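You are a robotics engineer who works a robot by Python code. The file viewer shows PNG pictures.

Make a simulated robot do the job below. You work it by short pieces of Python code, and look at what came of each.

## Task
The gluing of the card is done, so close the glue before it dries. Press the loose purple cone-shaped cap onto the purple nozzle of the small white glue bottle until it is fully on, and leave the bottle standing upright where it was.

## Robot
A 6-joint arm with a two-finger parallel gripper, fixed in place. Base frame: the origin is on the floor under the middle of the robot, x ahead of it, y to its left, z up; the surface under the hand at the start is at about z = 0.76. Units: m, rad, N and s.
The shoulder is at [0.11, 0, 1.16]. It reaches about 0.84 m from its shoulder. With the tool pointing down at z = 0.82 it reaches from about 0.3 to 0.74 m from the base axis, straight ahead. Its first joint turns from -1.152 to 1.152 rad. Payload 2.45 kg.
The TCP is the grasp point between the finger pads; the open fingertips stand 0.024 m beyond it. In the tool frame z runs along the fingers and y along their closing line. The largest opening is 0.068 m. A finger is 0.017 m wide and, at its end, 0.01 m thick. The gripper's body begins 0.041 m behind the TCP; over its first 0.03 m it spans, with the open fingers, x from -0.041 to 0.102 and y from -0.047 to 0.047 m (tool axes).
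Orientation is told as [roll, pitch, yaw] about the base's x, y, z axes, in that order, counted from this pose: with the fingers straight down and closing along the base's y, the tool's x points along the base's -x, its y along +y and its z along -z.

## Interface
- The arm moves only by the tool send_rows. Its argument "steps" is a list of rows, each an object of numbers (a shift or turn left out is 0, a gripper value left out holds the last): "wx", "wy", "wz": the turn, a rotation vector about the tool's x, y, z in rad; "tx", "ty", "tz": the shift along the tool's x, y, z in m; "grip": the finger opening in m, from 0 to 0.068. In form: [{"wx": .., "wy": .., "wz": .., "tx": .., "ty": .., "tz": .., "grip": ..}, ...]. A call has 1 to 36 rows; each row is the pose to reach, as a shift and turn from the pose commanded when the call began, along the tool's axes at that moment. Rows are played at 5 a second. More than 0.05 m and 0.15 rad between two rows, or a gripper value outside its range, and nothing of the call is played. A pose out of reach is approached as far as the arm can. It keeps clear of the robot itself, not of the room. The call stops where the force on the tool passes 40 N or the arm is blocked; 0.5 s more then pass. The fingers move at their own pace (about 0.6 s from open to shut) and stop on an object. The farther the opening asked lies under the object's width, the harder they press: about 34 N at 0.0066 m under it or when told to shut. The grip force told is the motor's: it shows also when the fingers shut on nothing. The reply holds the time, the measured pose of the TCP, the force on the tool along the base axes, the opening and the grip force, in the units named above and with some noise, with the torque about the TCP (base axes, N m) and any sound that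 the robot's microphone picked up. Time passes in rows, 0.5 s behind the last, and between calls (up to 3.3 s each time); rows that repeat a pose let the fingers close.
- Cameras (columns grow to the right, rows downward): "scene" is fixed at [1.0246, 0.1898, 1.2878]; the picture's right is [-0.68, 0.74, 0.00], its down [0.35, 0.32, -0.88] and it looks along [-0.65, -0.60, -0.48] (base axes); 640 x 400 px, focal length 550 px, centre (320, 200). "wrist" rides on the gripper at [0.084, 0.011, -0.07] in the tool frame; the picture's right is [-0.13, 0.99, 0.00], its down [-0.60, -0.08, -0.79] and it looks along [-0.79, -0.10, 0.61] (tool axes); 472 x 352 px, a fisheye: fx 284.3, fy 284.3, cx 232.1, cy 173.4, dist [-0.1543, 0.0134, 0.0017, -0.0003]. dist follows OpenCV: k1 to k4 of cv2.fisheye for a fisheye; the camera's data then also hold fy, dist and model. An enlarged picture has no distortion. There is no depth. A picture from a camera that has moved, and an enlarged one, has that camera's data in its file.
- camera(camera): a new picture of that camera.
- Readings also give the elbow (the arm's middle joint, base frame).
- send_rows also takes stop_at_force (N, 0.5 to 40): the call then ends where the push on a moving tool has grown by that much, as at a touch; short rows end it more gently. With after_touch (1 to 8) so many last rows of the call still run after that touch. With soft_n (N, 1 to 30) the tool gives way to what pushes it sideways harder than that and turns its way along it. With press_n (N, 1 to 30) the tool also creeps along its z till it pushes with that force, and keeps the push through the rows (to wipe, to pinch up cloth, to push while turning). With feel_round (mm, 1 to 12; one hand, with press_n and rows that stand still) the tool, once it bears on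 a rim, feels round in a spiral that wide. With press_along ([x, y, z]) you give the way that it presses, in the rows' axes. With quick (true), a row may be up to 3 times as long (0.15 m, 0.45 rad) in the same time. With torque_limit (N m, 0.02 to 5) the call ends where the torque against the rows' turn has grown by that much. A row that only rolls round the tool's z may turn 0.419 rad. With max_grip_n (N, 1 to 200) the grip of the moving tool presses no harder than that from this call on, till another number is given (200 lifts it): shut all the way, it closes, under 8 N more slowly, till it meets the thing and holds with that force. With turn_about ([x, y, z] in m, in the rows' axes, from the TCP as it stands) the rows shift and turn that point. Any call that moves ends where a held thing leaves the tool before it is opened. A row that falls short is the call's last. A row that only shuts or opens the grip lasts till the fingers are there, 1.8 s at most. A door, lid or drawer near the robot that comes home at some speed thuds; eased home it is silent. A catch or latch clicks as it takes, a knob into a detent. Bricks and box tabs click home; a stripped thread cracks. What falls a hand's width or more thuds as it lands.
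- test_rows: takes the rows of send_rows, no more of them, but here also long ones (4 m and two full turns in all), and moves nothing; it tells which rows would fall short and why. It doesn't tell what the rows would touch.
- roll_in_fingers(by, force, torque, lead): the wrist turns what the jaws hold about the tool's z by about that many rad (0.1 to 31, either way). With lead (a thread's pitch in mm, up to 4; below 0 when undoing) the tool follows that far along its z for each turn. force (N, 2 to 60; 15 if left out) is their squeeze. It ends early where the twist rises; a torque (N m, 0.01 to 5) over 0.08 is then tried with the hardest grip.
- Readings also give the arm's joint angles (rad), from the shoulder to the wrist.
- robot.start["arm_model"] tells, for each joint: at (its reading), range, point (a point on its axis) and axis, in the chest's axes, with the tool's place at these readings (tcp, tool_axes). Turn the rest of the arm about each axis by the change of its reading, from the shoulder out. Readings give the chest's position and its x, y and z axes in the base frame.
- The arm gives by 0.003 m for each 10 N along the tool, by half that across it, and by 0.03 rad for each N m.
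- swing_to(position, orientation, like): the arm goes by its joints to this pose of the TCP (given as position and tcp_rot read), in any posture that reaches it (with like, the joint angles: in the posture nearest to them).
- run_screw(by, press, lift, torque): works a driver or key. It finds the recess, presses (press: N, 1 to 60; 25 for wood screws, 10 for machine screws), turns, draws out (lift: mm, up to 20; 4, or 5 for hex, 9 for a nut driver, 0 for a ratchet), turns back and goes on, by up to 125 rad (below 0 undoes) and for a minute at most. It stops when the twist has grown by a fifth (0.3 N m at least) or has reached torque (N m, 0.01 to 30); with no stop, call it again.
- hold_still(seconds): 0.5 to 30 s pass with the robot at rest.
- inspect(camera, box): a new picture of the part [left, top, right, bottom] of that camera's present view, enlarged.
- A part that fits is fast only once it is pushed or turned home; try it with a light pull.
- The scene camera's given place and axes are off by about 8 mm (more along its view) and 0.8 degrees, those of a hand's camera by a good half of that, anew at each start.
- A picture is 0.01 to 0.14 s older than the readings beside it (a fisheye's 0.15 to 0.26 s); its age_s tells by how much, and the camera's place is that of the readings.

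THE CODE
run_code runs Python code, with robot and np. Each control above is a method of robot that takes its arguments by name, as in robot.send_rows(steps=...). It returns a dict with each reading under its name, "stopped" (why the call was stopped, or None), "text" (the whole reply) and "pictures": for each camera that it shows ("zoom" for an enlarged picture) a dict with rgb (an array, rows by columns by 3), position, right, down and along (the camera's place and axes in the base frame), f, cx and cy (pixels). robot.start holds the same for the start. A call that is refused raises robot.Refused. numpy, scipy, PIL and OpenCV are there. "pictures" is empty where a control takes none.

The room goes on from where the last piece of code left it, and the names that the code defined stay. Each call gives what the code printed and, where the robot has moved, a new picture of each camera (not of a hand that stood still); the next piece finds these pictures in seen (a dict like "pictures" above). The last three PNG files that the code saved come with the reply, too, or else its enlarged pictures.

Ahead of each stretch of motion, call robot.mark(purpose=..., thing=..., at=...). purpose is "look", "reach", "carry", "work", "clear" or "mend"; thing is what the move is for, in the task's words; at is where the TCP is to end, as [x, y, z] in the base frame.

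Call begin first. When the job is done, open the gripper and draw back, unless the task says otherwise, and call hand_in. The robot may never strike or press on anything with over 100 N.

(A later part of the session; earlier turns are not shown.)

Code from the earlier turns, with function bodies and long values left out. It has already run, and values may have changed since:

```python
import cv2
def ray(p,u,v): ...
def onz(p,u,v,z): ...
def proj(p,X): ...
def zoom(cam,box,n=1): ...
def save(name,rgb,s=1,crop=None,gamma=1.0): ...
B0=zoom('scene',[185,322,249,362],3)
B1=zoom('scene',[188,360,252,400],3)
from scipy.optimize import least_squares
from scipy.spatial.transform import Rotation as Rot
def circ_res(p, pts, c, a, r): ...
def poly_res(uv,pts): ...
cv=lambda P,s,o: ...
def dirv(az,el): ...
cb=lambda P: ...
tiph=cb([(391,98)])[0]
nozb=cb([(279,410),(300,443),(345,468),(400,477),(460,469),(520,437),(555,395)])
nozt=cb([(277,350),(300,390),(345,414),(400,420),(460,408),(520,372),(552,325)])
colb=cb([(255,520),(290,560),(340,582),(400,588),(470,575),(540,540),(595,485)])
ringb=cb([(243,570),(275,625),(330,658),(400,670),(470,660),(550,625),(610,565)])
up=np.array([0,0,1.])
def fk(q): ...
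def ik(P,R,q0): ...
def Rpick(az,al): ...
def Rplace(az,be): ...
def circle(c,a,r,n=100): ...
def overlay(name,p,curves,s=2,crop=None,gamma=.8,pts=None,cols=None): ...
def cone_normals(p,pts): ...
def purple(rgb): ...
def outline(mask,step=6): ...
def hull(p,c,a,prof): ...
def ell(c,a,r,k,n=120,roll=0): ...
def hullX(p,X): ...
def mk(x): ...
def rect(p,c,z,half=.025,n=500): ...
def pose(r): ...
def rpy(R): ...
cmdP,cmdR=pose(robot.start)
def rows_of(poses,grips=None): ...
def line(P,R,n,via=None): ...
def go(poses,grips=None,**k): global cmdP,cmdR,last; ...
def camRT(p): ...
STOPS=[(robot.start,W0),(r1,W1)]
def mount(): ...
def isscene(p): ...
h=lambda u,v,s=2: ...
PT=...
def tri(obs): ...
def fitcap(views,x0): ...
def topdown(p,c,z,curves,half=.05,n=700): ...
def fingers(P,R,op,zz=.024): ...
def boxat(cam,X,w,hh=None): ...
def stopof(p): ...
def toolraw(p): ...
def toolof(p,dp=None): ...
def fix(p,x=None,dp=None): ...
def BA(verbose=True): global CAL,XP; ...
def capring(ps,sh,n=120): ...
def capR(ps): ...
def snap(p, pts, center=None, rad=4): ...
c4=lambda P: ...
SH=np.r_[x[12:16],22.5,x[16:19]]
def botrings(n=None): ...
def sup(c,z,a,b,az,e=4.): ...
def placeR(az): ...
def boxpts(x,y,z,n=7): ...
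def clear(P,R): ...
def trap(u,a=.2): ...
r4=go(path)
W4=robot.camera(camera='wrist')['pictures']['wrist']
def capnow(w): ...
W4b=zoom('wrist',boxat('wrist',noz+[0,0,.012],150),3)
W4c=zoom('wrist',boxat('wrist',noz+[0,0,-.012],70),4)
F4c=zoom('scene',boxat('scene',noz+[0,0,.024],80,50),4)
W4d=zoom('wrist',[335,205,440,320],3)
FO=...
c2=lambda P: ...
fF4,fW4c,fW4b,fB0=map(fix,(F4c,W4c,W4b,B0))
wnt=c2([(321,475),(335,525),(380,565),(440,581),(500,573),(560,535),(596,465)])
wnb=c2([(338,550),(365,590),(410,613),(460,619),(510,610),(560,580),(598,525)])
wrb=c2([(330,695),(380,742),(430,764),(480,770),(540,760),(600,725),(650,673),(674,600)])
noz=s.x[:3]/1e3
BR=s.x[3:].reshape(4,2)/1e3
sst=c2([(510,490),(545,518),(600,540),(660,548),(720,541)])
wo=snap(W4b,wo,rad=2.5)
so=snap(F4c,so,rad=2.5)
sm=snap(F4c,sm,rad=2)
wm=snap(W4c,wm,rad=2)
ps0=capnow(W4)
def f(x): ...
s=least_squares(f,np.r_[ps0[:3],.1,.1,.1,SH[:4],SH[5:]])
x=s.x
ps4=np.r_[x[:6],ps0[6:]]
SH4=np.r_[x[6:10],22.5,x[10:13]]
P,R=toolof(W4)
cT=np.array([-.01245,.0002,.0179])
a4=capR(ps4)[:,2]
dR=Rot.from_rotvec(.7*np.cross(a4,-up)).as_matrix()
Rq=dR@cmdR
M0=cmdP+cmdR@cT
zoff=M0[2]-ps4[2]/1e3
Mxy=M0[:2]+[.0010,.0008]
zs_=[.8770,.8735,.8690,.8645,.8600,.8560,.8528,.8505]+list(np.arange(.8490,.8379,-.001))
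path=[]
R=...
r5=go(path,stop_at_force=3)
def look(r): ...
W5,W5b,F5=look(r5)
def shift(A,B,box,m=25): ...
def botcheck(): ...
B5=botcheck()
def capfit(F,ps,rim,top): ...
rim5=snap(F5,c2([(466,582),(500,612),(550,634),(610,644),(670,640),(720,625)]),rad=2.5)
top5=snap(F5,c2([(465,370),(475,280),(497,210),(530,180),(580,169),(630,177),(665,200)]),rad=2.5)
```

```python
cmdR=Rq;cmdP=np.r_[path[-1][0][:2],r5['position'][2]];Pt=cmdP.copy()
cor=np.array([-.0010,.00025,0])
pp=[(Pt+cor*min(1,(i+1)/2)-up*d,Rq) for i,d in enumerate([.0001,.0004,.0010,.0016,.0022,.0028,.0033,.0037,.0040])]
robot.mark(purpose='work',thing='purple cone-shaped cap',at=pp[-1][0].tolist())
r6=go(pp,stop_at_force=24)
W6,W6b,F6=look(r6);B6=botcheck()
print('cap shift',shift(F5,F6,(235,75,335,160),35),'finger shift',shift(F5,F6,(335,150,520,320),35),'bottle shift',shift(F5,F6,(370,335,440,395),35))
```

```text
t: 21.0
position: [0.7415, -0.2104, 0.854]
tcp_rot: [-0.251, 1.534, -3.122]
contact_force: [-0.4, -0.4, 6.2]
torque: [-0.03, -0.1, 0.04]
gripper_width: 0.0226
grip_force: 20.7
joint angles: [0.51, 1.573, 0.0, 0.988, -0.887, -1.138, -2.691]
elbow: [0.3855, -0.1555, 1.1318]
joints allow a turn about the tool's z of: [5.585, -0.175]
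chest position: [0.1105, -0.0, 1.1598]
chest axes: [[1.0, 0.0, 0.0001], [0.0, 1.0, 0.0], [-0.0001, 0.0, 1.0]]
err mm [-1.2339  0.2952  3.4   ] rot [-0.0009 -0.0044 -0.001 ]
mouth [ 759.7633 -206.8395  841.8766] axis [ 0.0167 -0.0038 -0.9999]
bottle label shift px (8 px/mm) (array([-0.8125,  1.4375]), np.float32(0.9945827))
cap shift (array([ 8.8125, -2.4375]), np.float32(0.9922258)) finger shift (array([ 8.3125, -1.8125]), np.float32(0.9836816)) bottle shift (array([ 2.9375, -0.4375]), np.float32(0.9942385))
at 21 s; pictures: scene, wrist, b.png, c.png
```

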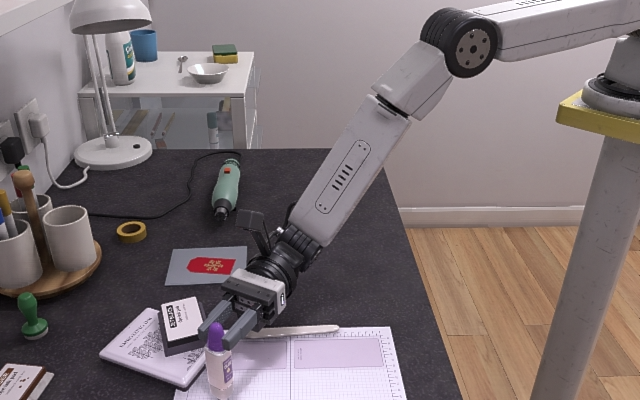

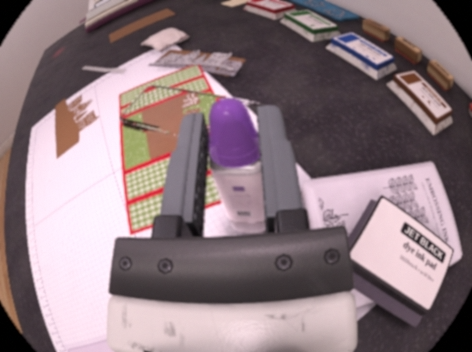

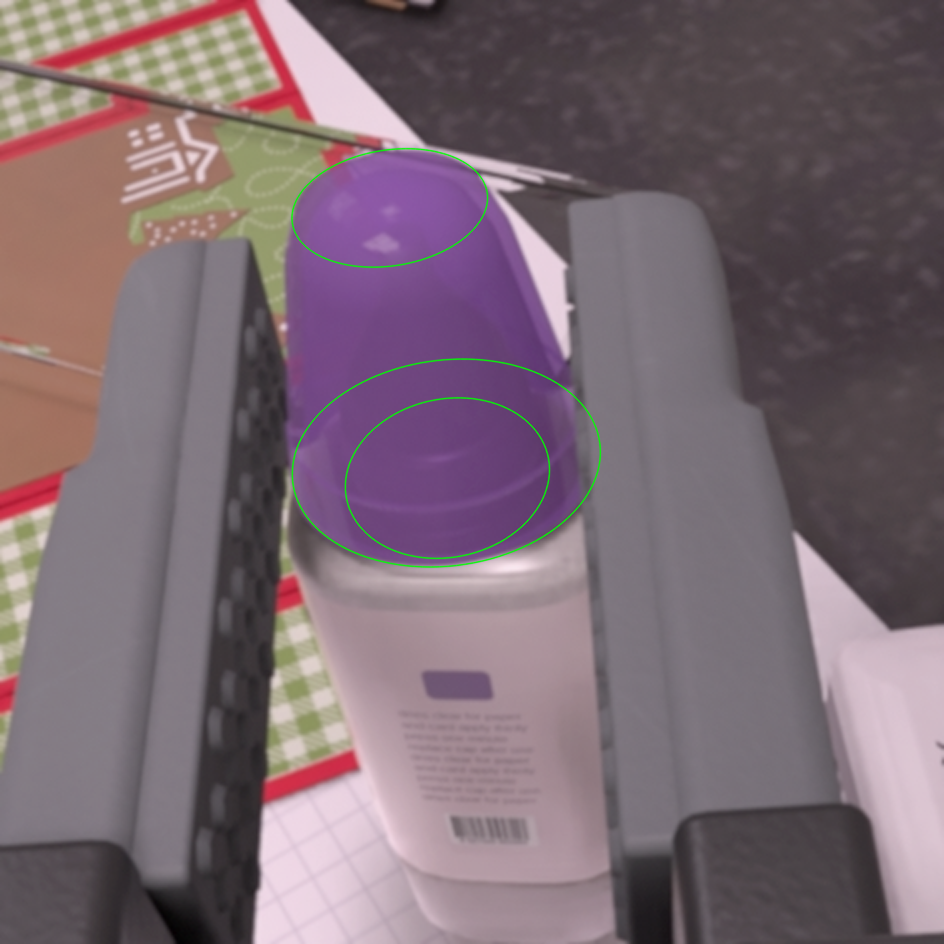

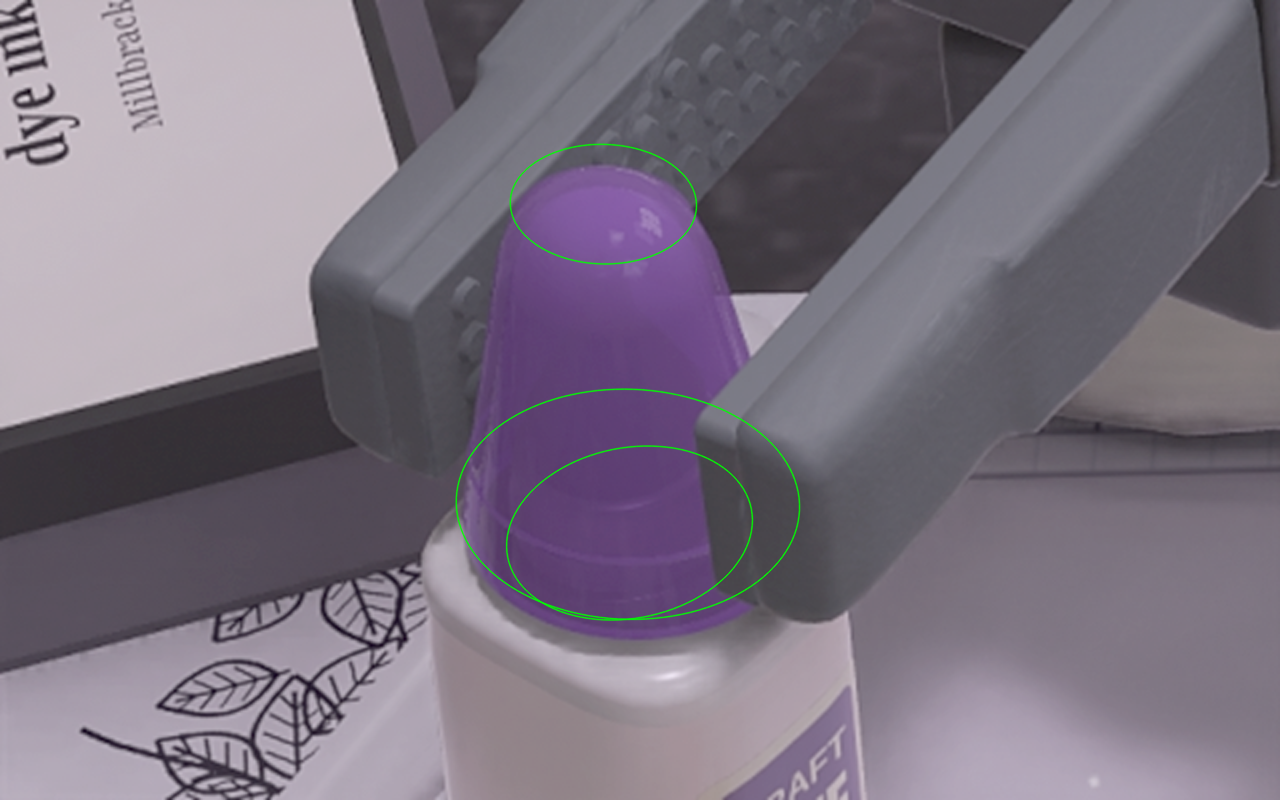

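```python
Pa=cmdP.copy();dv=np.array([.12,0,-1.])
pp=[(Pa+dv*d,Rq) for d in (.0005,.0013,.0022,.0031,.0039,.0045)]
robot.mark(purpose='work',thing='purple cone-shaped cap',at=pp[-1][0].tolist())
r7=go(pp,stop_at_force=20)
W7,W7b,F7=look(r7);B7=botcheck()
def shifts(A,B): print('cap shift',shift(A,B,(240,75,340,160),35),'finger shift',shift(A,B,(340,150,520,320),35),'bottle shift',shift(A,B,(370,335,440,395),35))
shifts(F6,F7);print('wrist: cap',shift(W6b,W7b,(160,85,240,150)),'bottle',shift(W6b,W7b,(185,325,270,430)))
```

```text
t: 22.4
position: [0.7439, -0.2115, 0.8522]
tcp_rot: [-0.28, 1.539, 3.133]
contact_force: [-1.0, 1.3, 12.7]
torque: [0.1, -0.15, 0.02]
gripper_width: 0.0226
grip_force: 20.6
joint angles: [0.511, 1.585, 0.0, 0.965, -0.89, -1.14, -2.686]
elbow: [0.387, -0.1542, 1.1271]
joints allow a turn about the tool's z of: [5.585, -0.175]
chest position: [0.1103, 0.0001, 1.1598]
chest axes: [[1.0, 0.0, 0.0003], [0.0, 1.0, -0.0001], [-0.0003, 0.0001, 1.0]]
heard: snap
err mm [ 0.6261 -0.8048  6.1   ] rot [ 0.0001 -0.0094 -0.0002]
mouth [ 761.8693 -206.4324  840.3374] axis [ 0.0238 -0.0038 -0.9997]
bottle label shift px (8 px/mm) (array([-6.4375,  3.0625]), np.float32(0.9492688))
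cap shift (array([-8.8125,  7.8125]), np.float32(0.99455595)) finger shift (array([-8.4375,  6.9375]), np.float32(0.98144776)) bottle shift (array([-5.3125,  1.3125]), np.float32(0.99307424))
wrist: cap (array([-1.1875, -0.8125]), np.float32(0.9430585)) bottle (array([-4.4375, -0.8125]), np.float32(0.98070794))
at 22 s; pictures: scene, wrist, b.png, c.png
```

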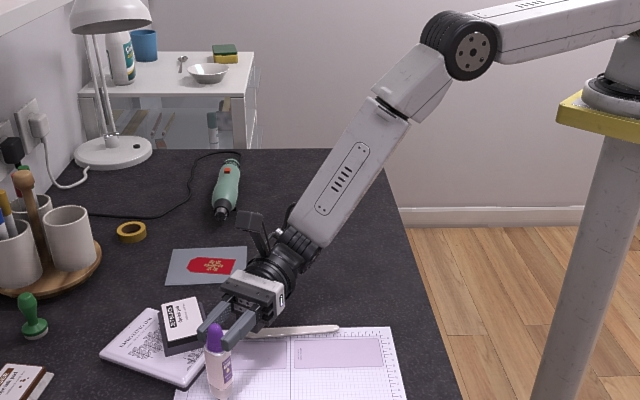

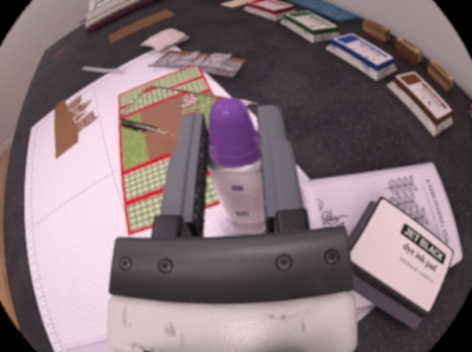

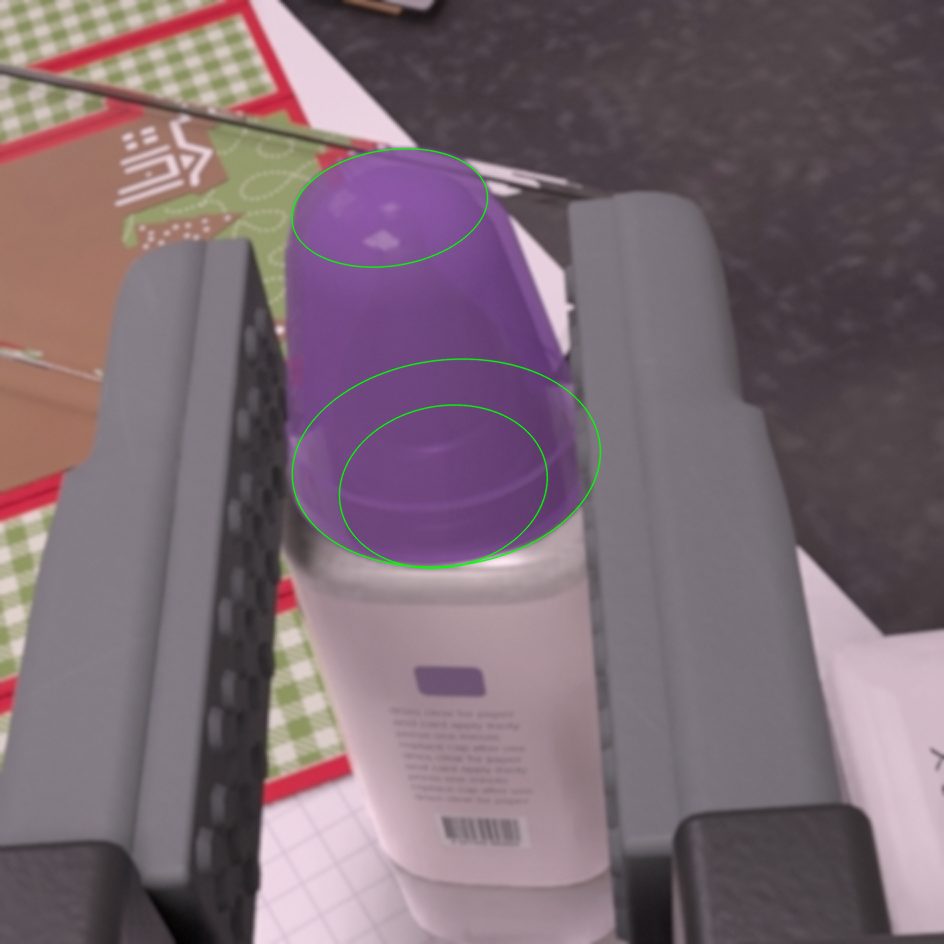

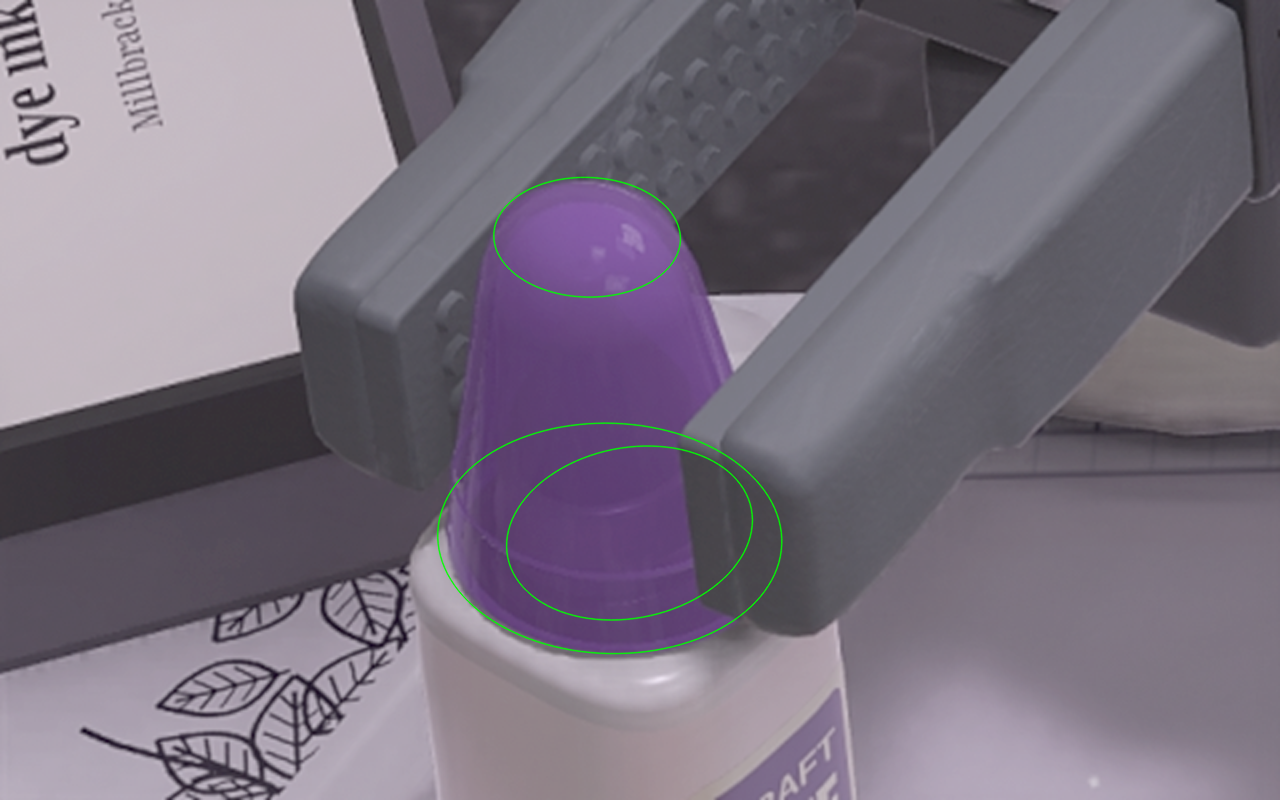

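```python
Pb=cmdP.copy();Pu=Pb+[-.0008,.0004,.0098]
robot.mark(purpose='work',thing='purple cone-shaped cap',at=Pu.tolist())
r8=go(line(Pu,Rq,5))
W8,W8b,F8=look(r8);B8=botcheck()
shifts(F7,F8);print('wrist: cap',shift(W7b,W8b,(160,85,240,150)),'bottle',shift(W7b,W8b,(185,325,270,430)))
save('a.png',np.hstack([B1['rgb'][:,150:500],B8['rgb'][:,150:500]]),2,gamma=.8)
```

```text
t: 23.7
position: [0.7409, -0.2125, 0.8568]
tcp_rot: [-0.254, 1.528, -3.126]
contact_force: [-0.2, -0.8, -0.3]
torque: [0.02, 0.03, 0.0]
gripper_width: 0.0226
grip_force: 19.5
joint angles: [0.511, 1.559, 0.0, 1.002, -0.89, -1.133, -2.69]
elbow: [0.3844, -0.1542, 1.1362]
joints allow a turn about the tool's z of: [5.585, -0.175]
chest position: [0.1106, -0.0, 1.1598]
chest axes: [[1.0, 0.0, 0.0], [0.0, 1.0, 0.0], [0.0, 0.0, 1.0]]
err mm [-1.5739 -2.2048  0.9   ] rot [-0.0009  0.0016 -0.002 ]
mouth [ 759.1868 -206.1672  843.2057] axis [ 0.0086 -0.0045 -1.    ]
bottle label shift px (8 px/mm) (array([  5.0625, -18.3125]), np.float32(0.9613165))
cap shift (array([  8.4375, -17.5625]), np.float32(0.99316037)) finger shift (array([  8.6875, -15.5625]), np.float32(0.75930583)) bottle shift (array([  9.4375, -17.3125]), np.float32(0.9996266))
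wrist: cap (array([-0.1875,  0.5625]), np.float32(0.9862788)) bottle (array([ 0.9375, -1.4375]), np.float32(0.9849361))
at 24 s; pictures: scene, wrist, b.png, c.png, a.png
```

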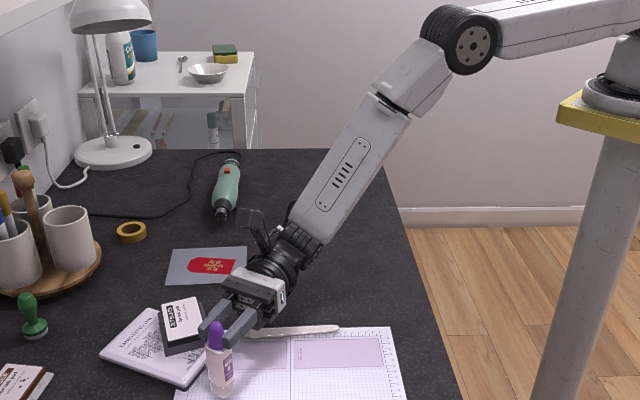

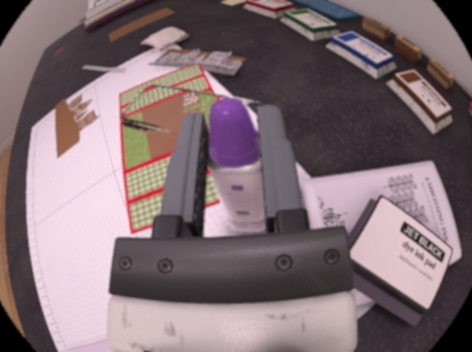

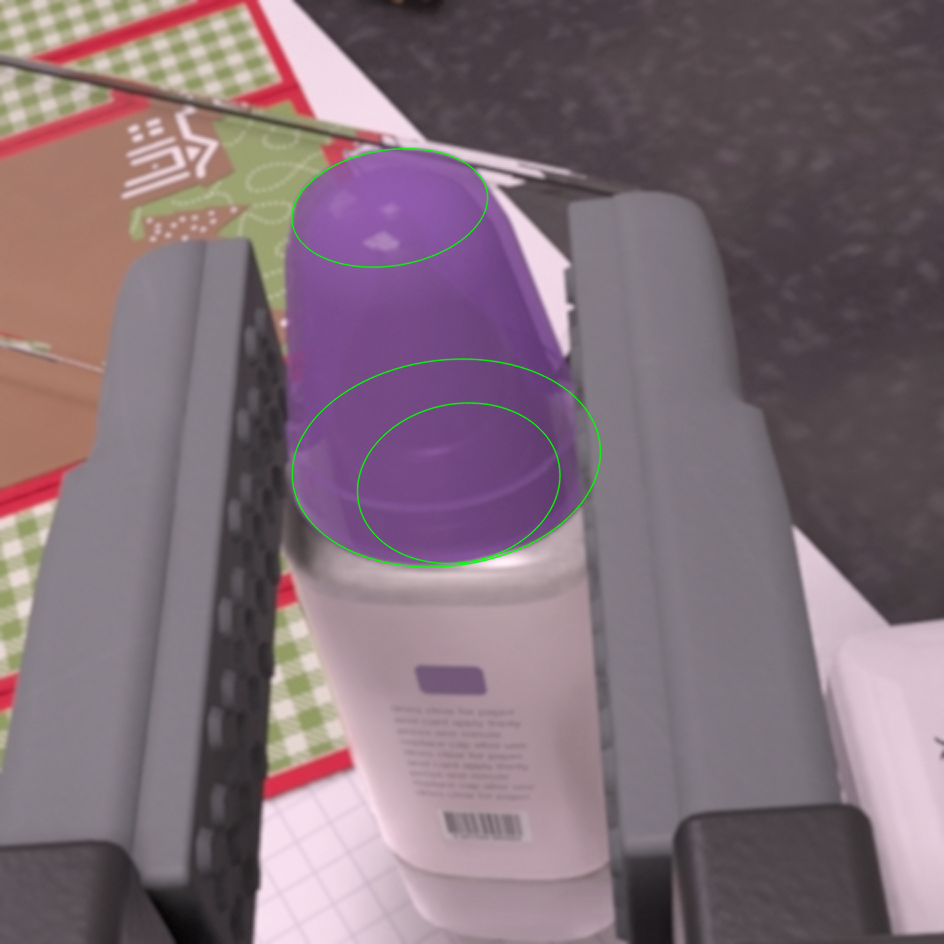

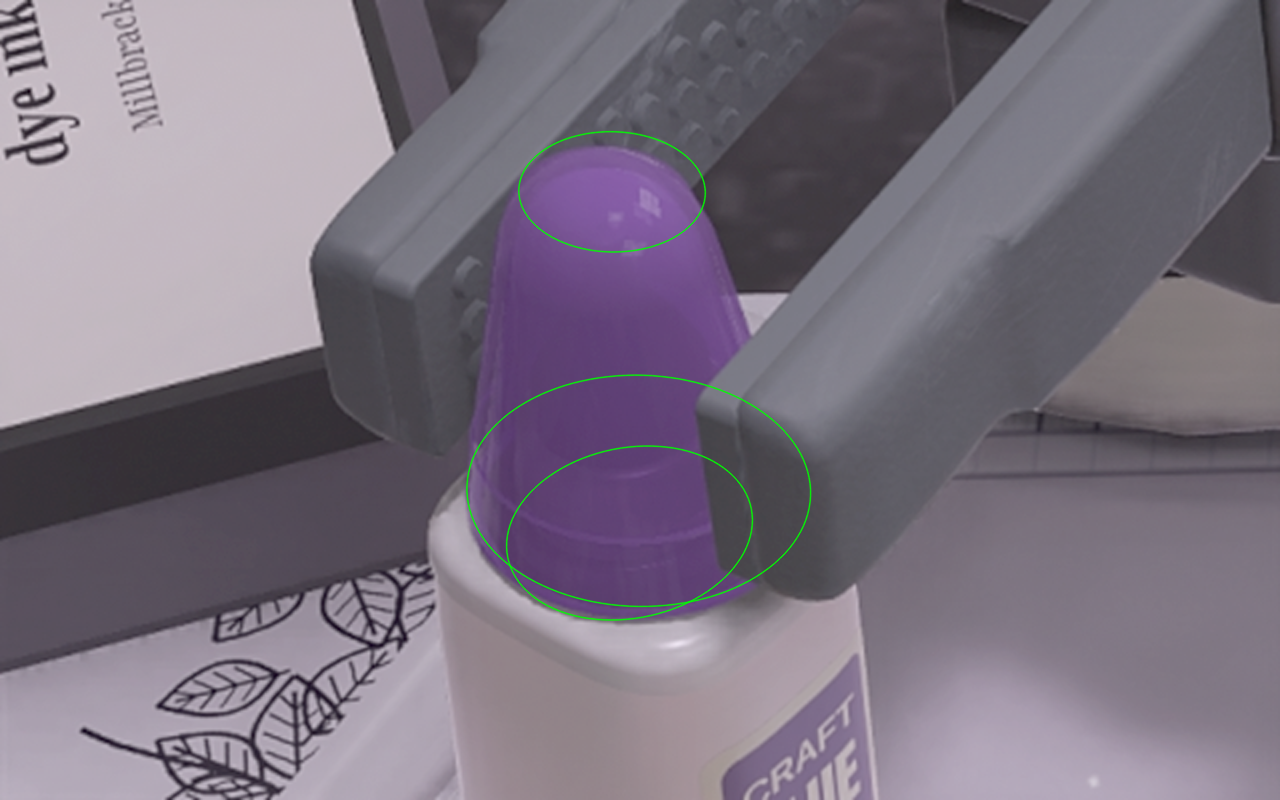

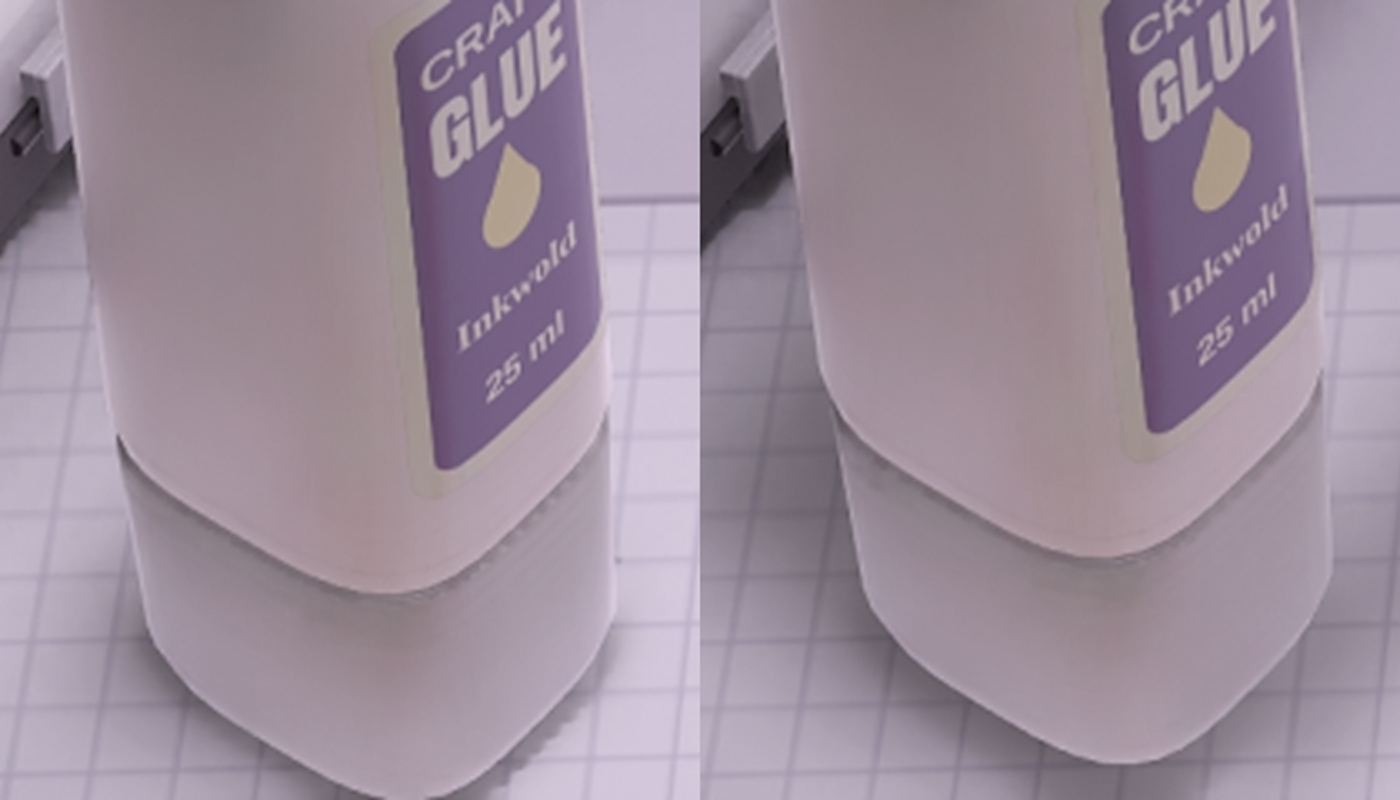

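```python
Pd=cmdP+[.0003,-.0001,-.0034]
robot.mark(purpose='carry',thing='small white glue bottle',at=Pd.tolist())
r9=go(line(Pd,Rq,4))
B9=botcheck()
save('a.png',np.hstack([B1['rgb'][:,150:500],B9['rgb'][:,150:500]]),2,gamma=.8)
```

```text
t: 24.7
position: [0.7415, -0.211, 0.8534]
tcp_rot: [-0.258, 1.529, -3.13]
contact_force: [-0.1, 0.3, 0.9]
torque: [0.01, -0.01, -0.02]
gripper_width: 0.0226
grip_force: 20.7
joint angles: [0.511, 1.569, 0.0, 0.993, -0.888, -1.134, -2.691]
elbow: [0.3862, -0.1551, 1.1324]
joints allow a turn about the tool's z of: [5.585, -0.175]
chest position: [0.1106, -0.0, 1.1598]
chest axes: [[1.0, 0.0, 0.0], [0.0, 1.0, 0.0], [0.0, 0.0, 1.0]]
err mm [-1.2739 -0.6048  0.9   ] rot [-0.0007  0.0006 -0.002 ]
bottle label shift px (8 px/mm) (array([ 9.4375, -4.6875]), np.float32(0.97557235))
at 25 s; pictures: scene, wrist, a.png
```

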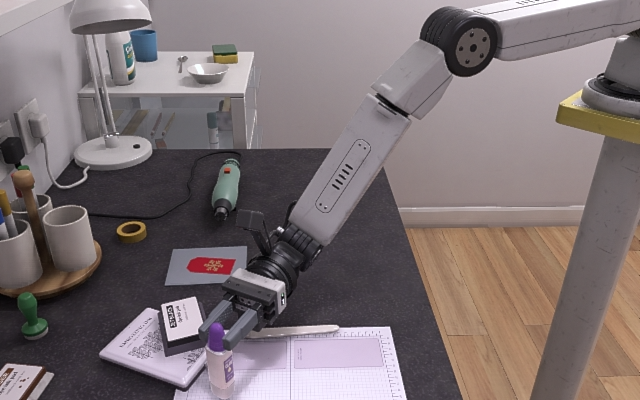

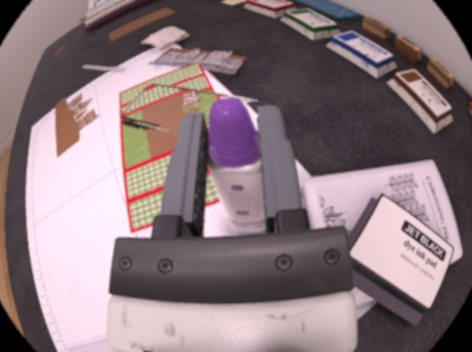

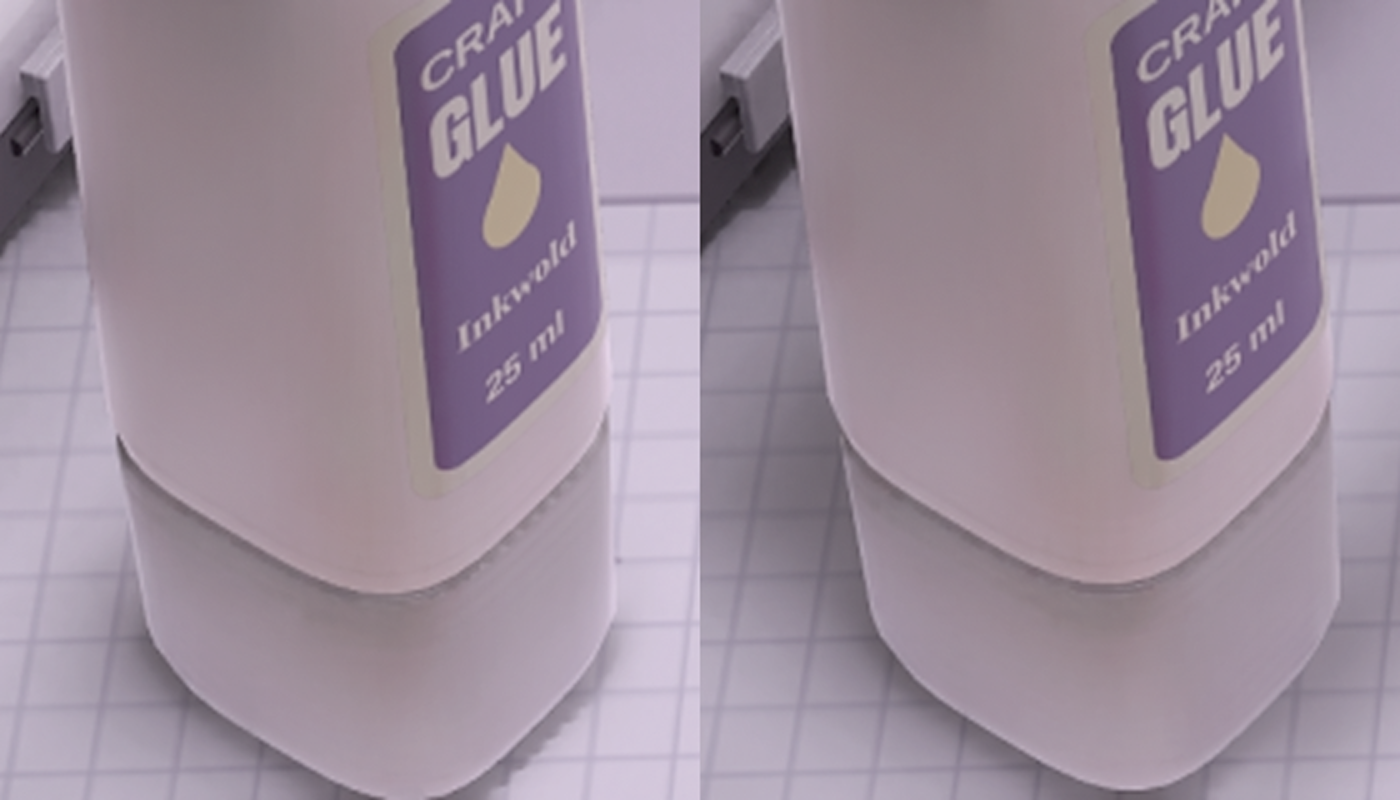

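```python
back=-Rq[:,2].copy();back[2]=0;back/=np.linalg.norm(back)
Pe=cmdP+.10*back+.06*up
pp=[(cmdP,Rq)]+line(Pe,Rq,8,via=cmdP+.05*back+.012*up);gg=[.048]+[.068]*8
t=robot.test_rows(steps=rows_of(pp,gg))['text'];print(t)
if 'every row' in t:
    robot.mark(purpose='clear',thing='small white glue bottle',at=Pe.tolist())
    r10=go(pp,gg)
B10=botcheck();E1=zoom('scene',[185,318,249,358],3);E2=zoom('scene',[150,310,294,400],3)
save('a.png',np.hstack([B1['rgb'][:,150:500],B10['rgb'][:,150:500]]),2,gamma=.8);save('b.png',E1['rgb'],2,gamma=.7);save('c.png',E2['rgb'],2,gamma=.8)
```

```text
every row is in reach
t: 27.1
position: [0.646, -0.2378, 0.9115]
tcp_rot: [-0.252, 1.528, -3.125]
contact_force: [-0.1, -0.2, -0.6]
torque: [0.01, 0.0, 0.05]
gripper_width: 0.0678
grip_force: 0.1
joint angles: [0.663, 1.265, 0.0, 1.501, -0.981, -1.312, -2.822]
elbow: [0.3549, -0.1897, 1.2275]
joints allow a turn about the tool's z of: [5.76, -0.175]
chest position: [0.1106, -0.0, 1.1598]
chest axes: [[1.0, 0.0, 0.0], [0.0, 1.0, 0.0], [0.0, 0.0, 1.0]]
err mm [-0.4458 -0.5554 -1.    ] rot [-0.001   0.0016 -0.003 ]
bottle label shift px (8 px/mm) (array([13.3125, -3.3125]), np.float32(1.0015128))
at 27 s; pictures: scene, wrist, a.png, b.png, c.png
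```

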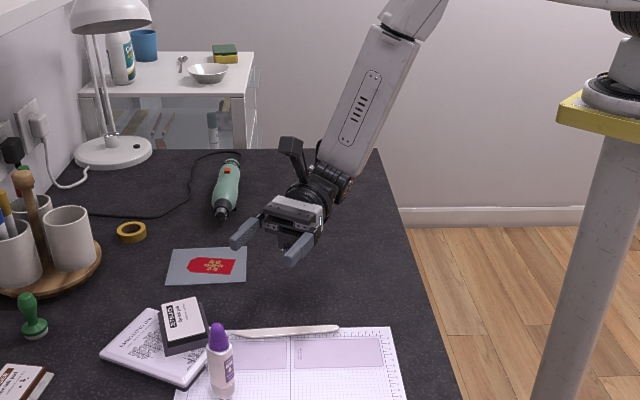

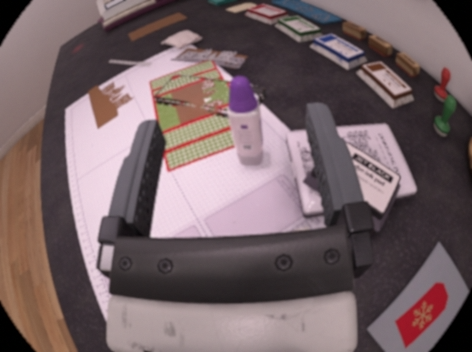

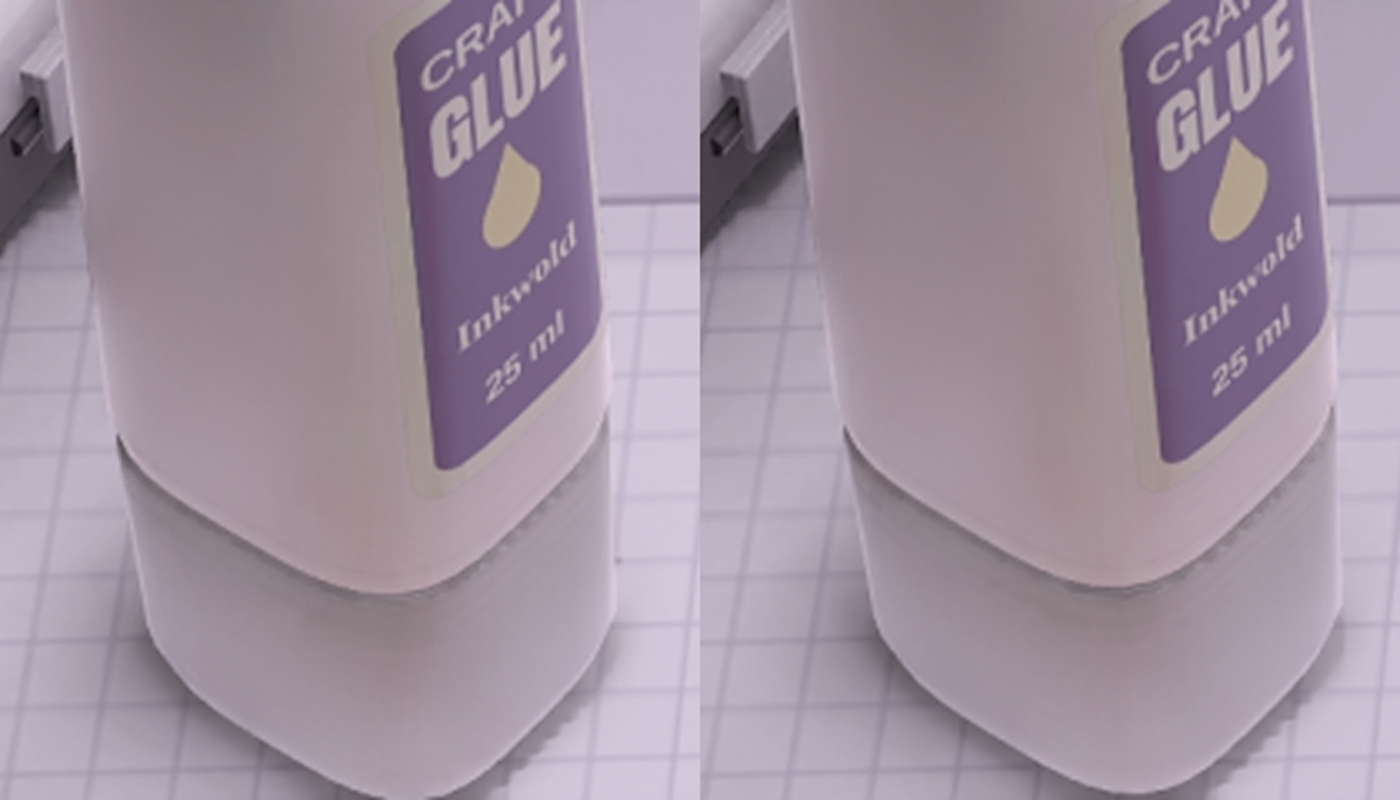

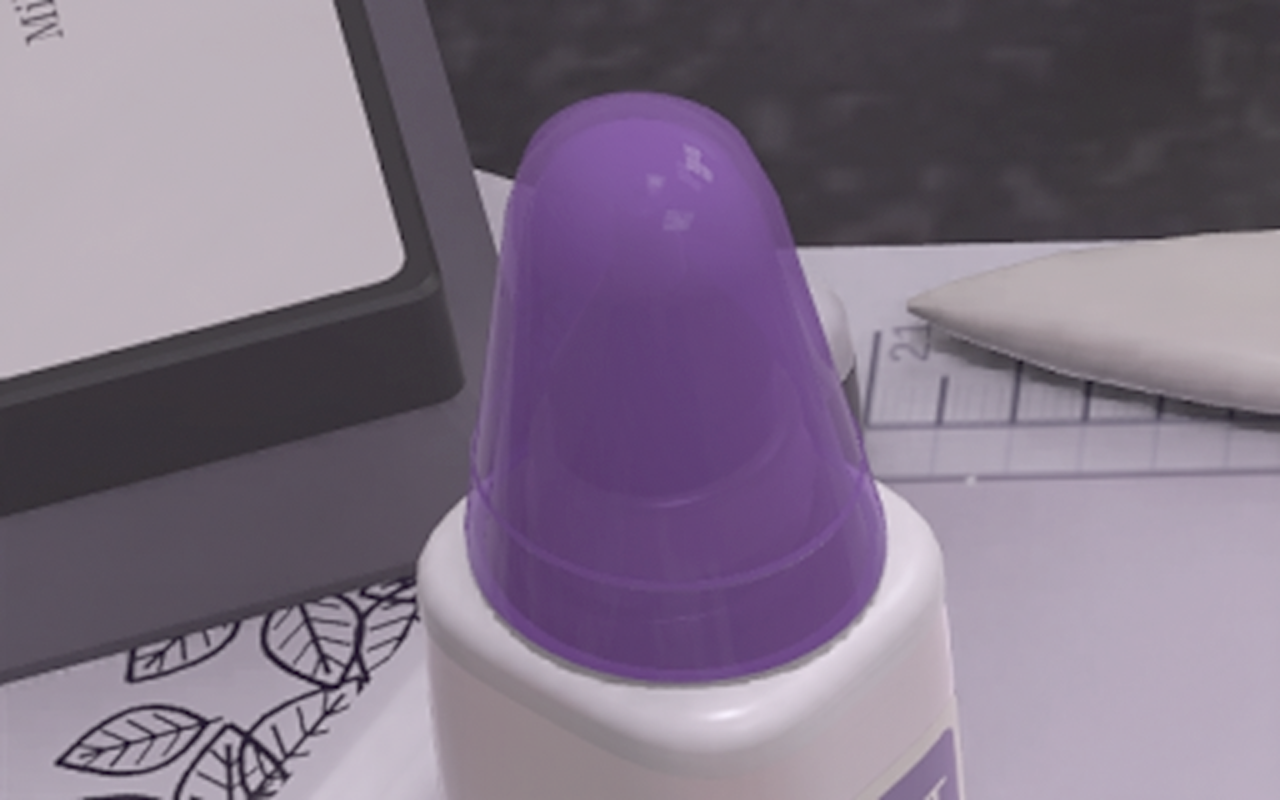

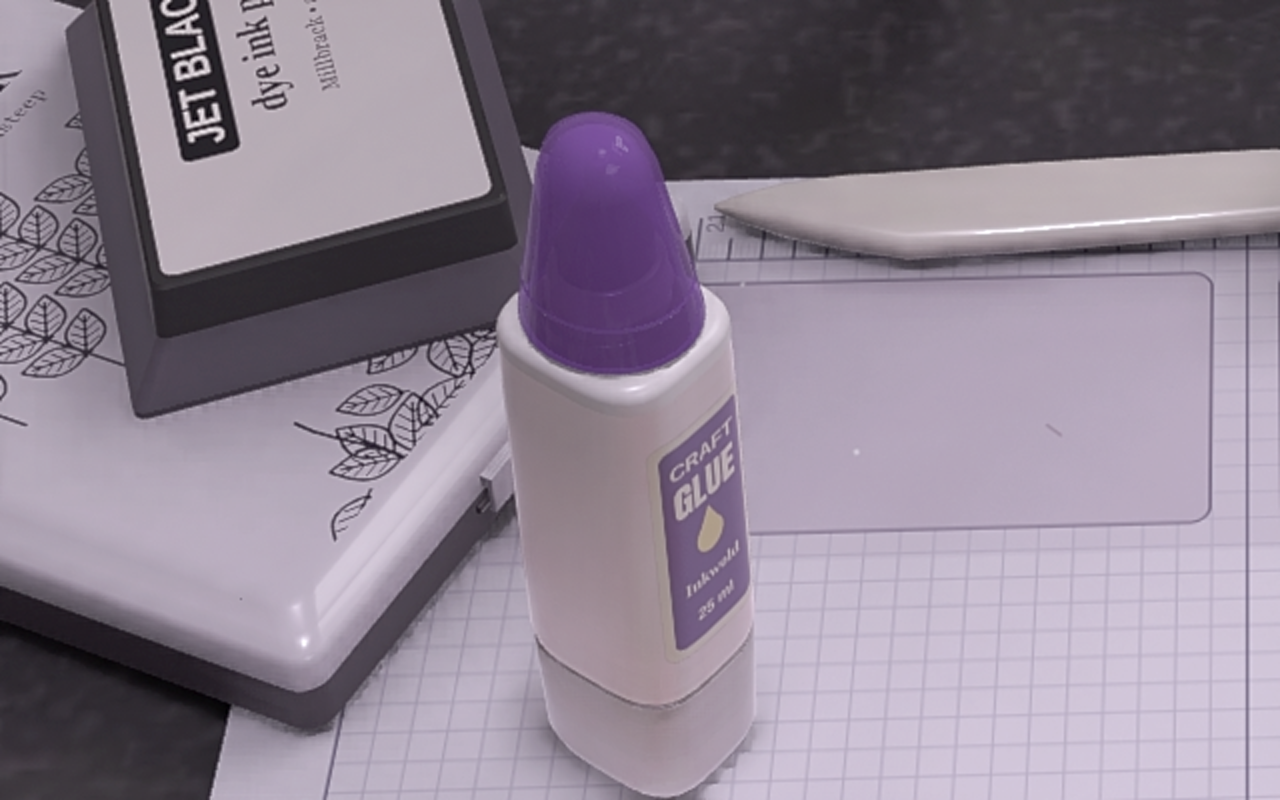

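```python
fE=fix(E1)
rim=snap(E1,c2([(467,545),(485,595),(530,641),(600,671),(680,681),(760,669),(830,638),(875,590),(886,540)]),rad=2)
top=snap(E1,c2([(480,400),(494,280),(512,185),(545,125),(590,98),(640,91),(700,104),(750,145),(785,215),(825,340)]),rad=2.5)
dn=onz(fix(B1),400+13.3,115-3.3,.80)-onz(fix(B1),400,115,.80);n2=noz+dn;print('bottle moved mm',dn*1e3)
def f(x):
    B=capring(np.r_[x,ps4[6:]],SH4);d=ray(fE,320,200)[1]
    return np.r_[poly_res(proj(fE,B[0]),rim),poly_res(hullX(fE,B),top),((x[:2]-n2[:2]*1e3)@d[:2])*20,x[3:]/5]
s=least_squares(f,np.r_[n2[:2]*1e3,839,.1,.1,.1]);print('mouth',s.x[:3],'axis',capR(np.r_[s.x,ps4[6:]])[:,2],'neck',n2[:2]*1e3,'shoulder z',BR[-1,0])
WE=zoom('wrist',[212,68,276,132],3);save('a.png',WE['rgb'],2,gamma=.8)
```

```text
bottle moved mm [-1.3992  0.7454  0.    ]
mouth [ 758.4487 -205.7931  839.417 ] axis [-0.0013  0.0056 -1.    ] neck [ 758.6065 -205.8983] shoulder z 0.8393243094565942
at 27 s; pictures: a.png
```

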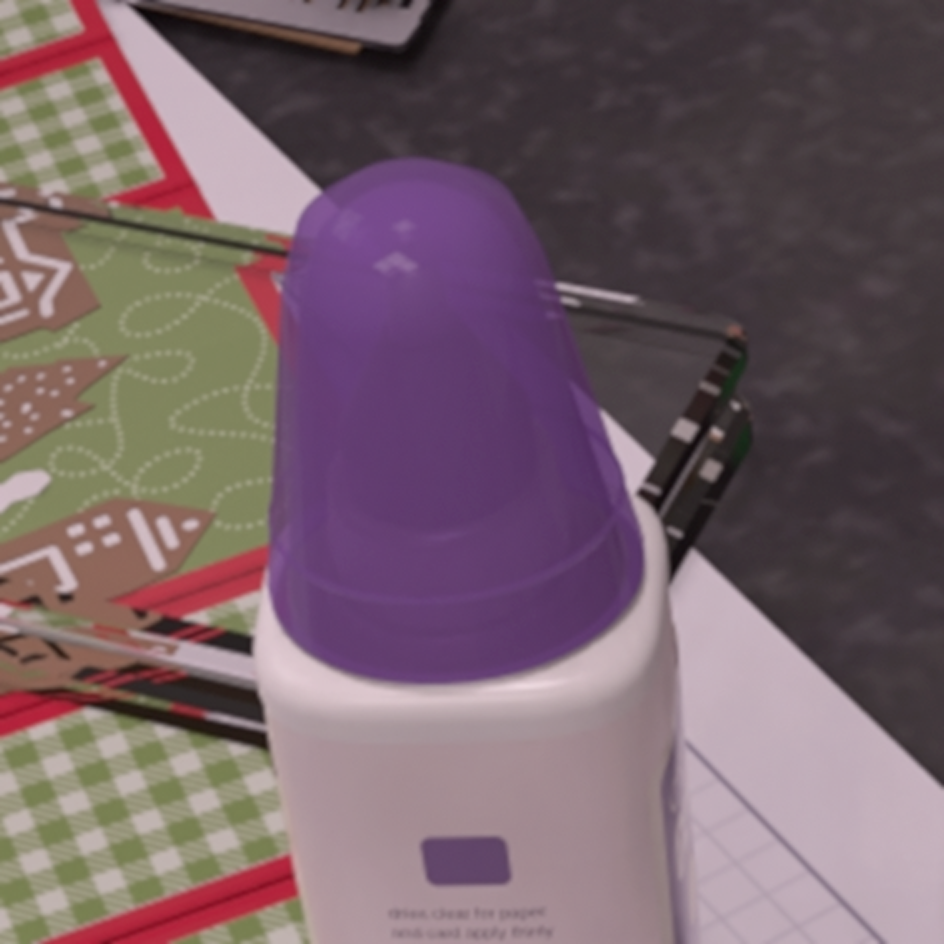

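Request:
hand_in()

```text
Handed in.
```

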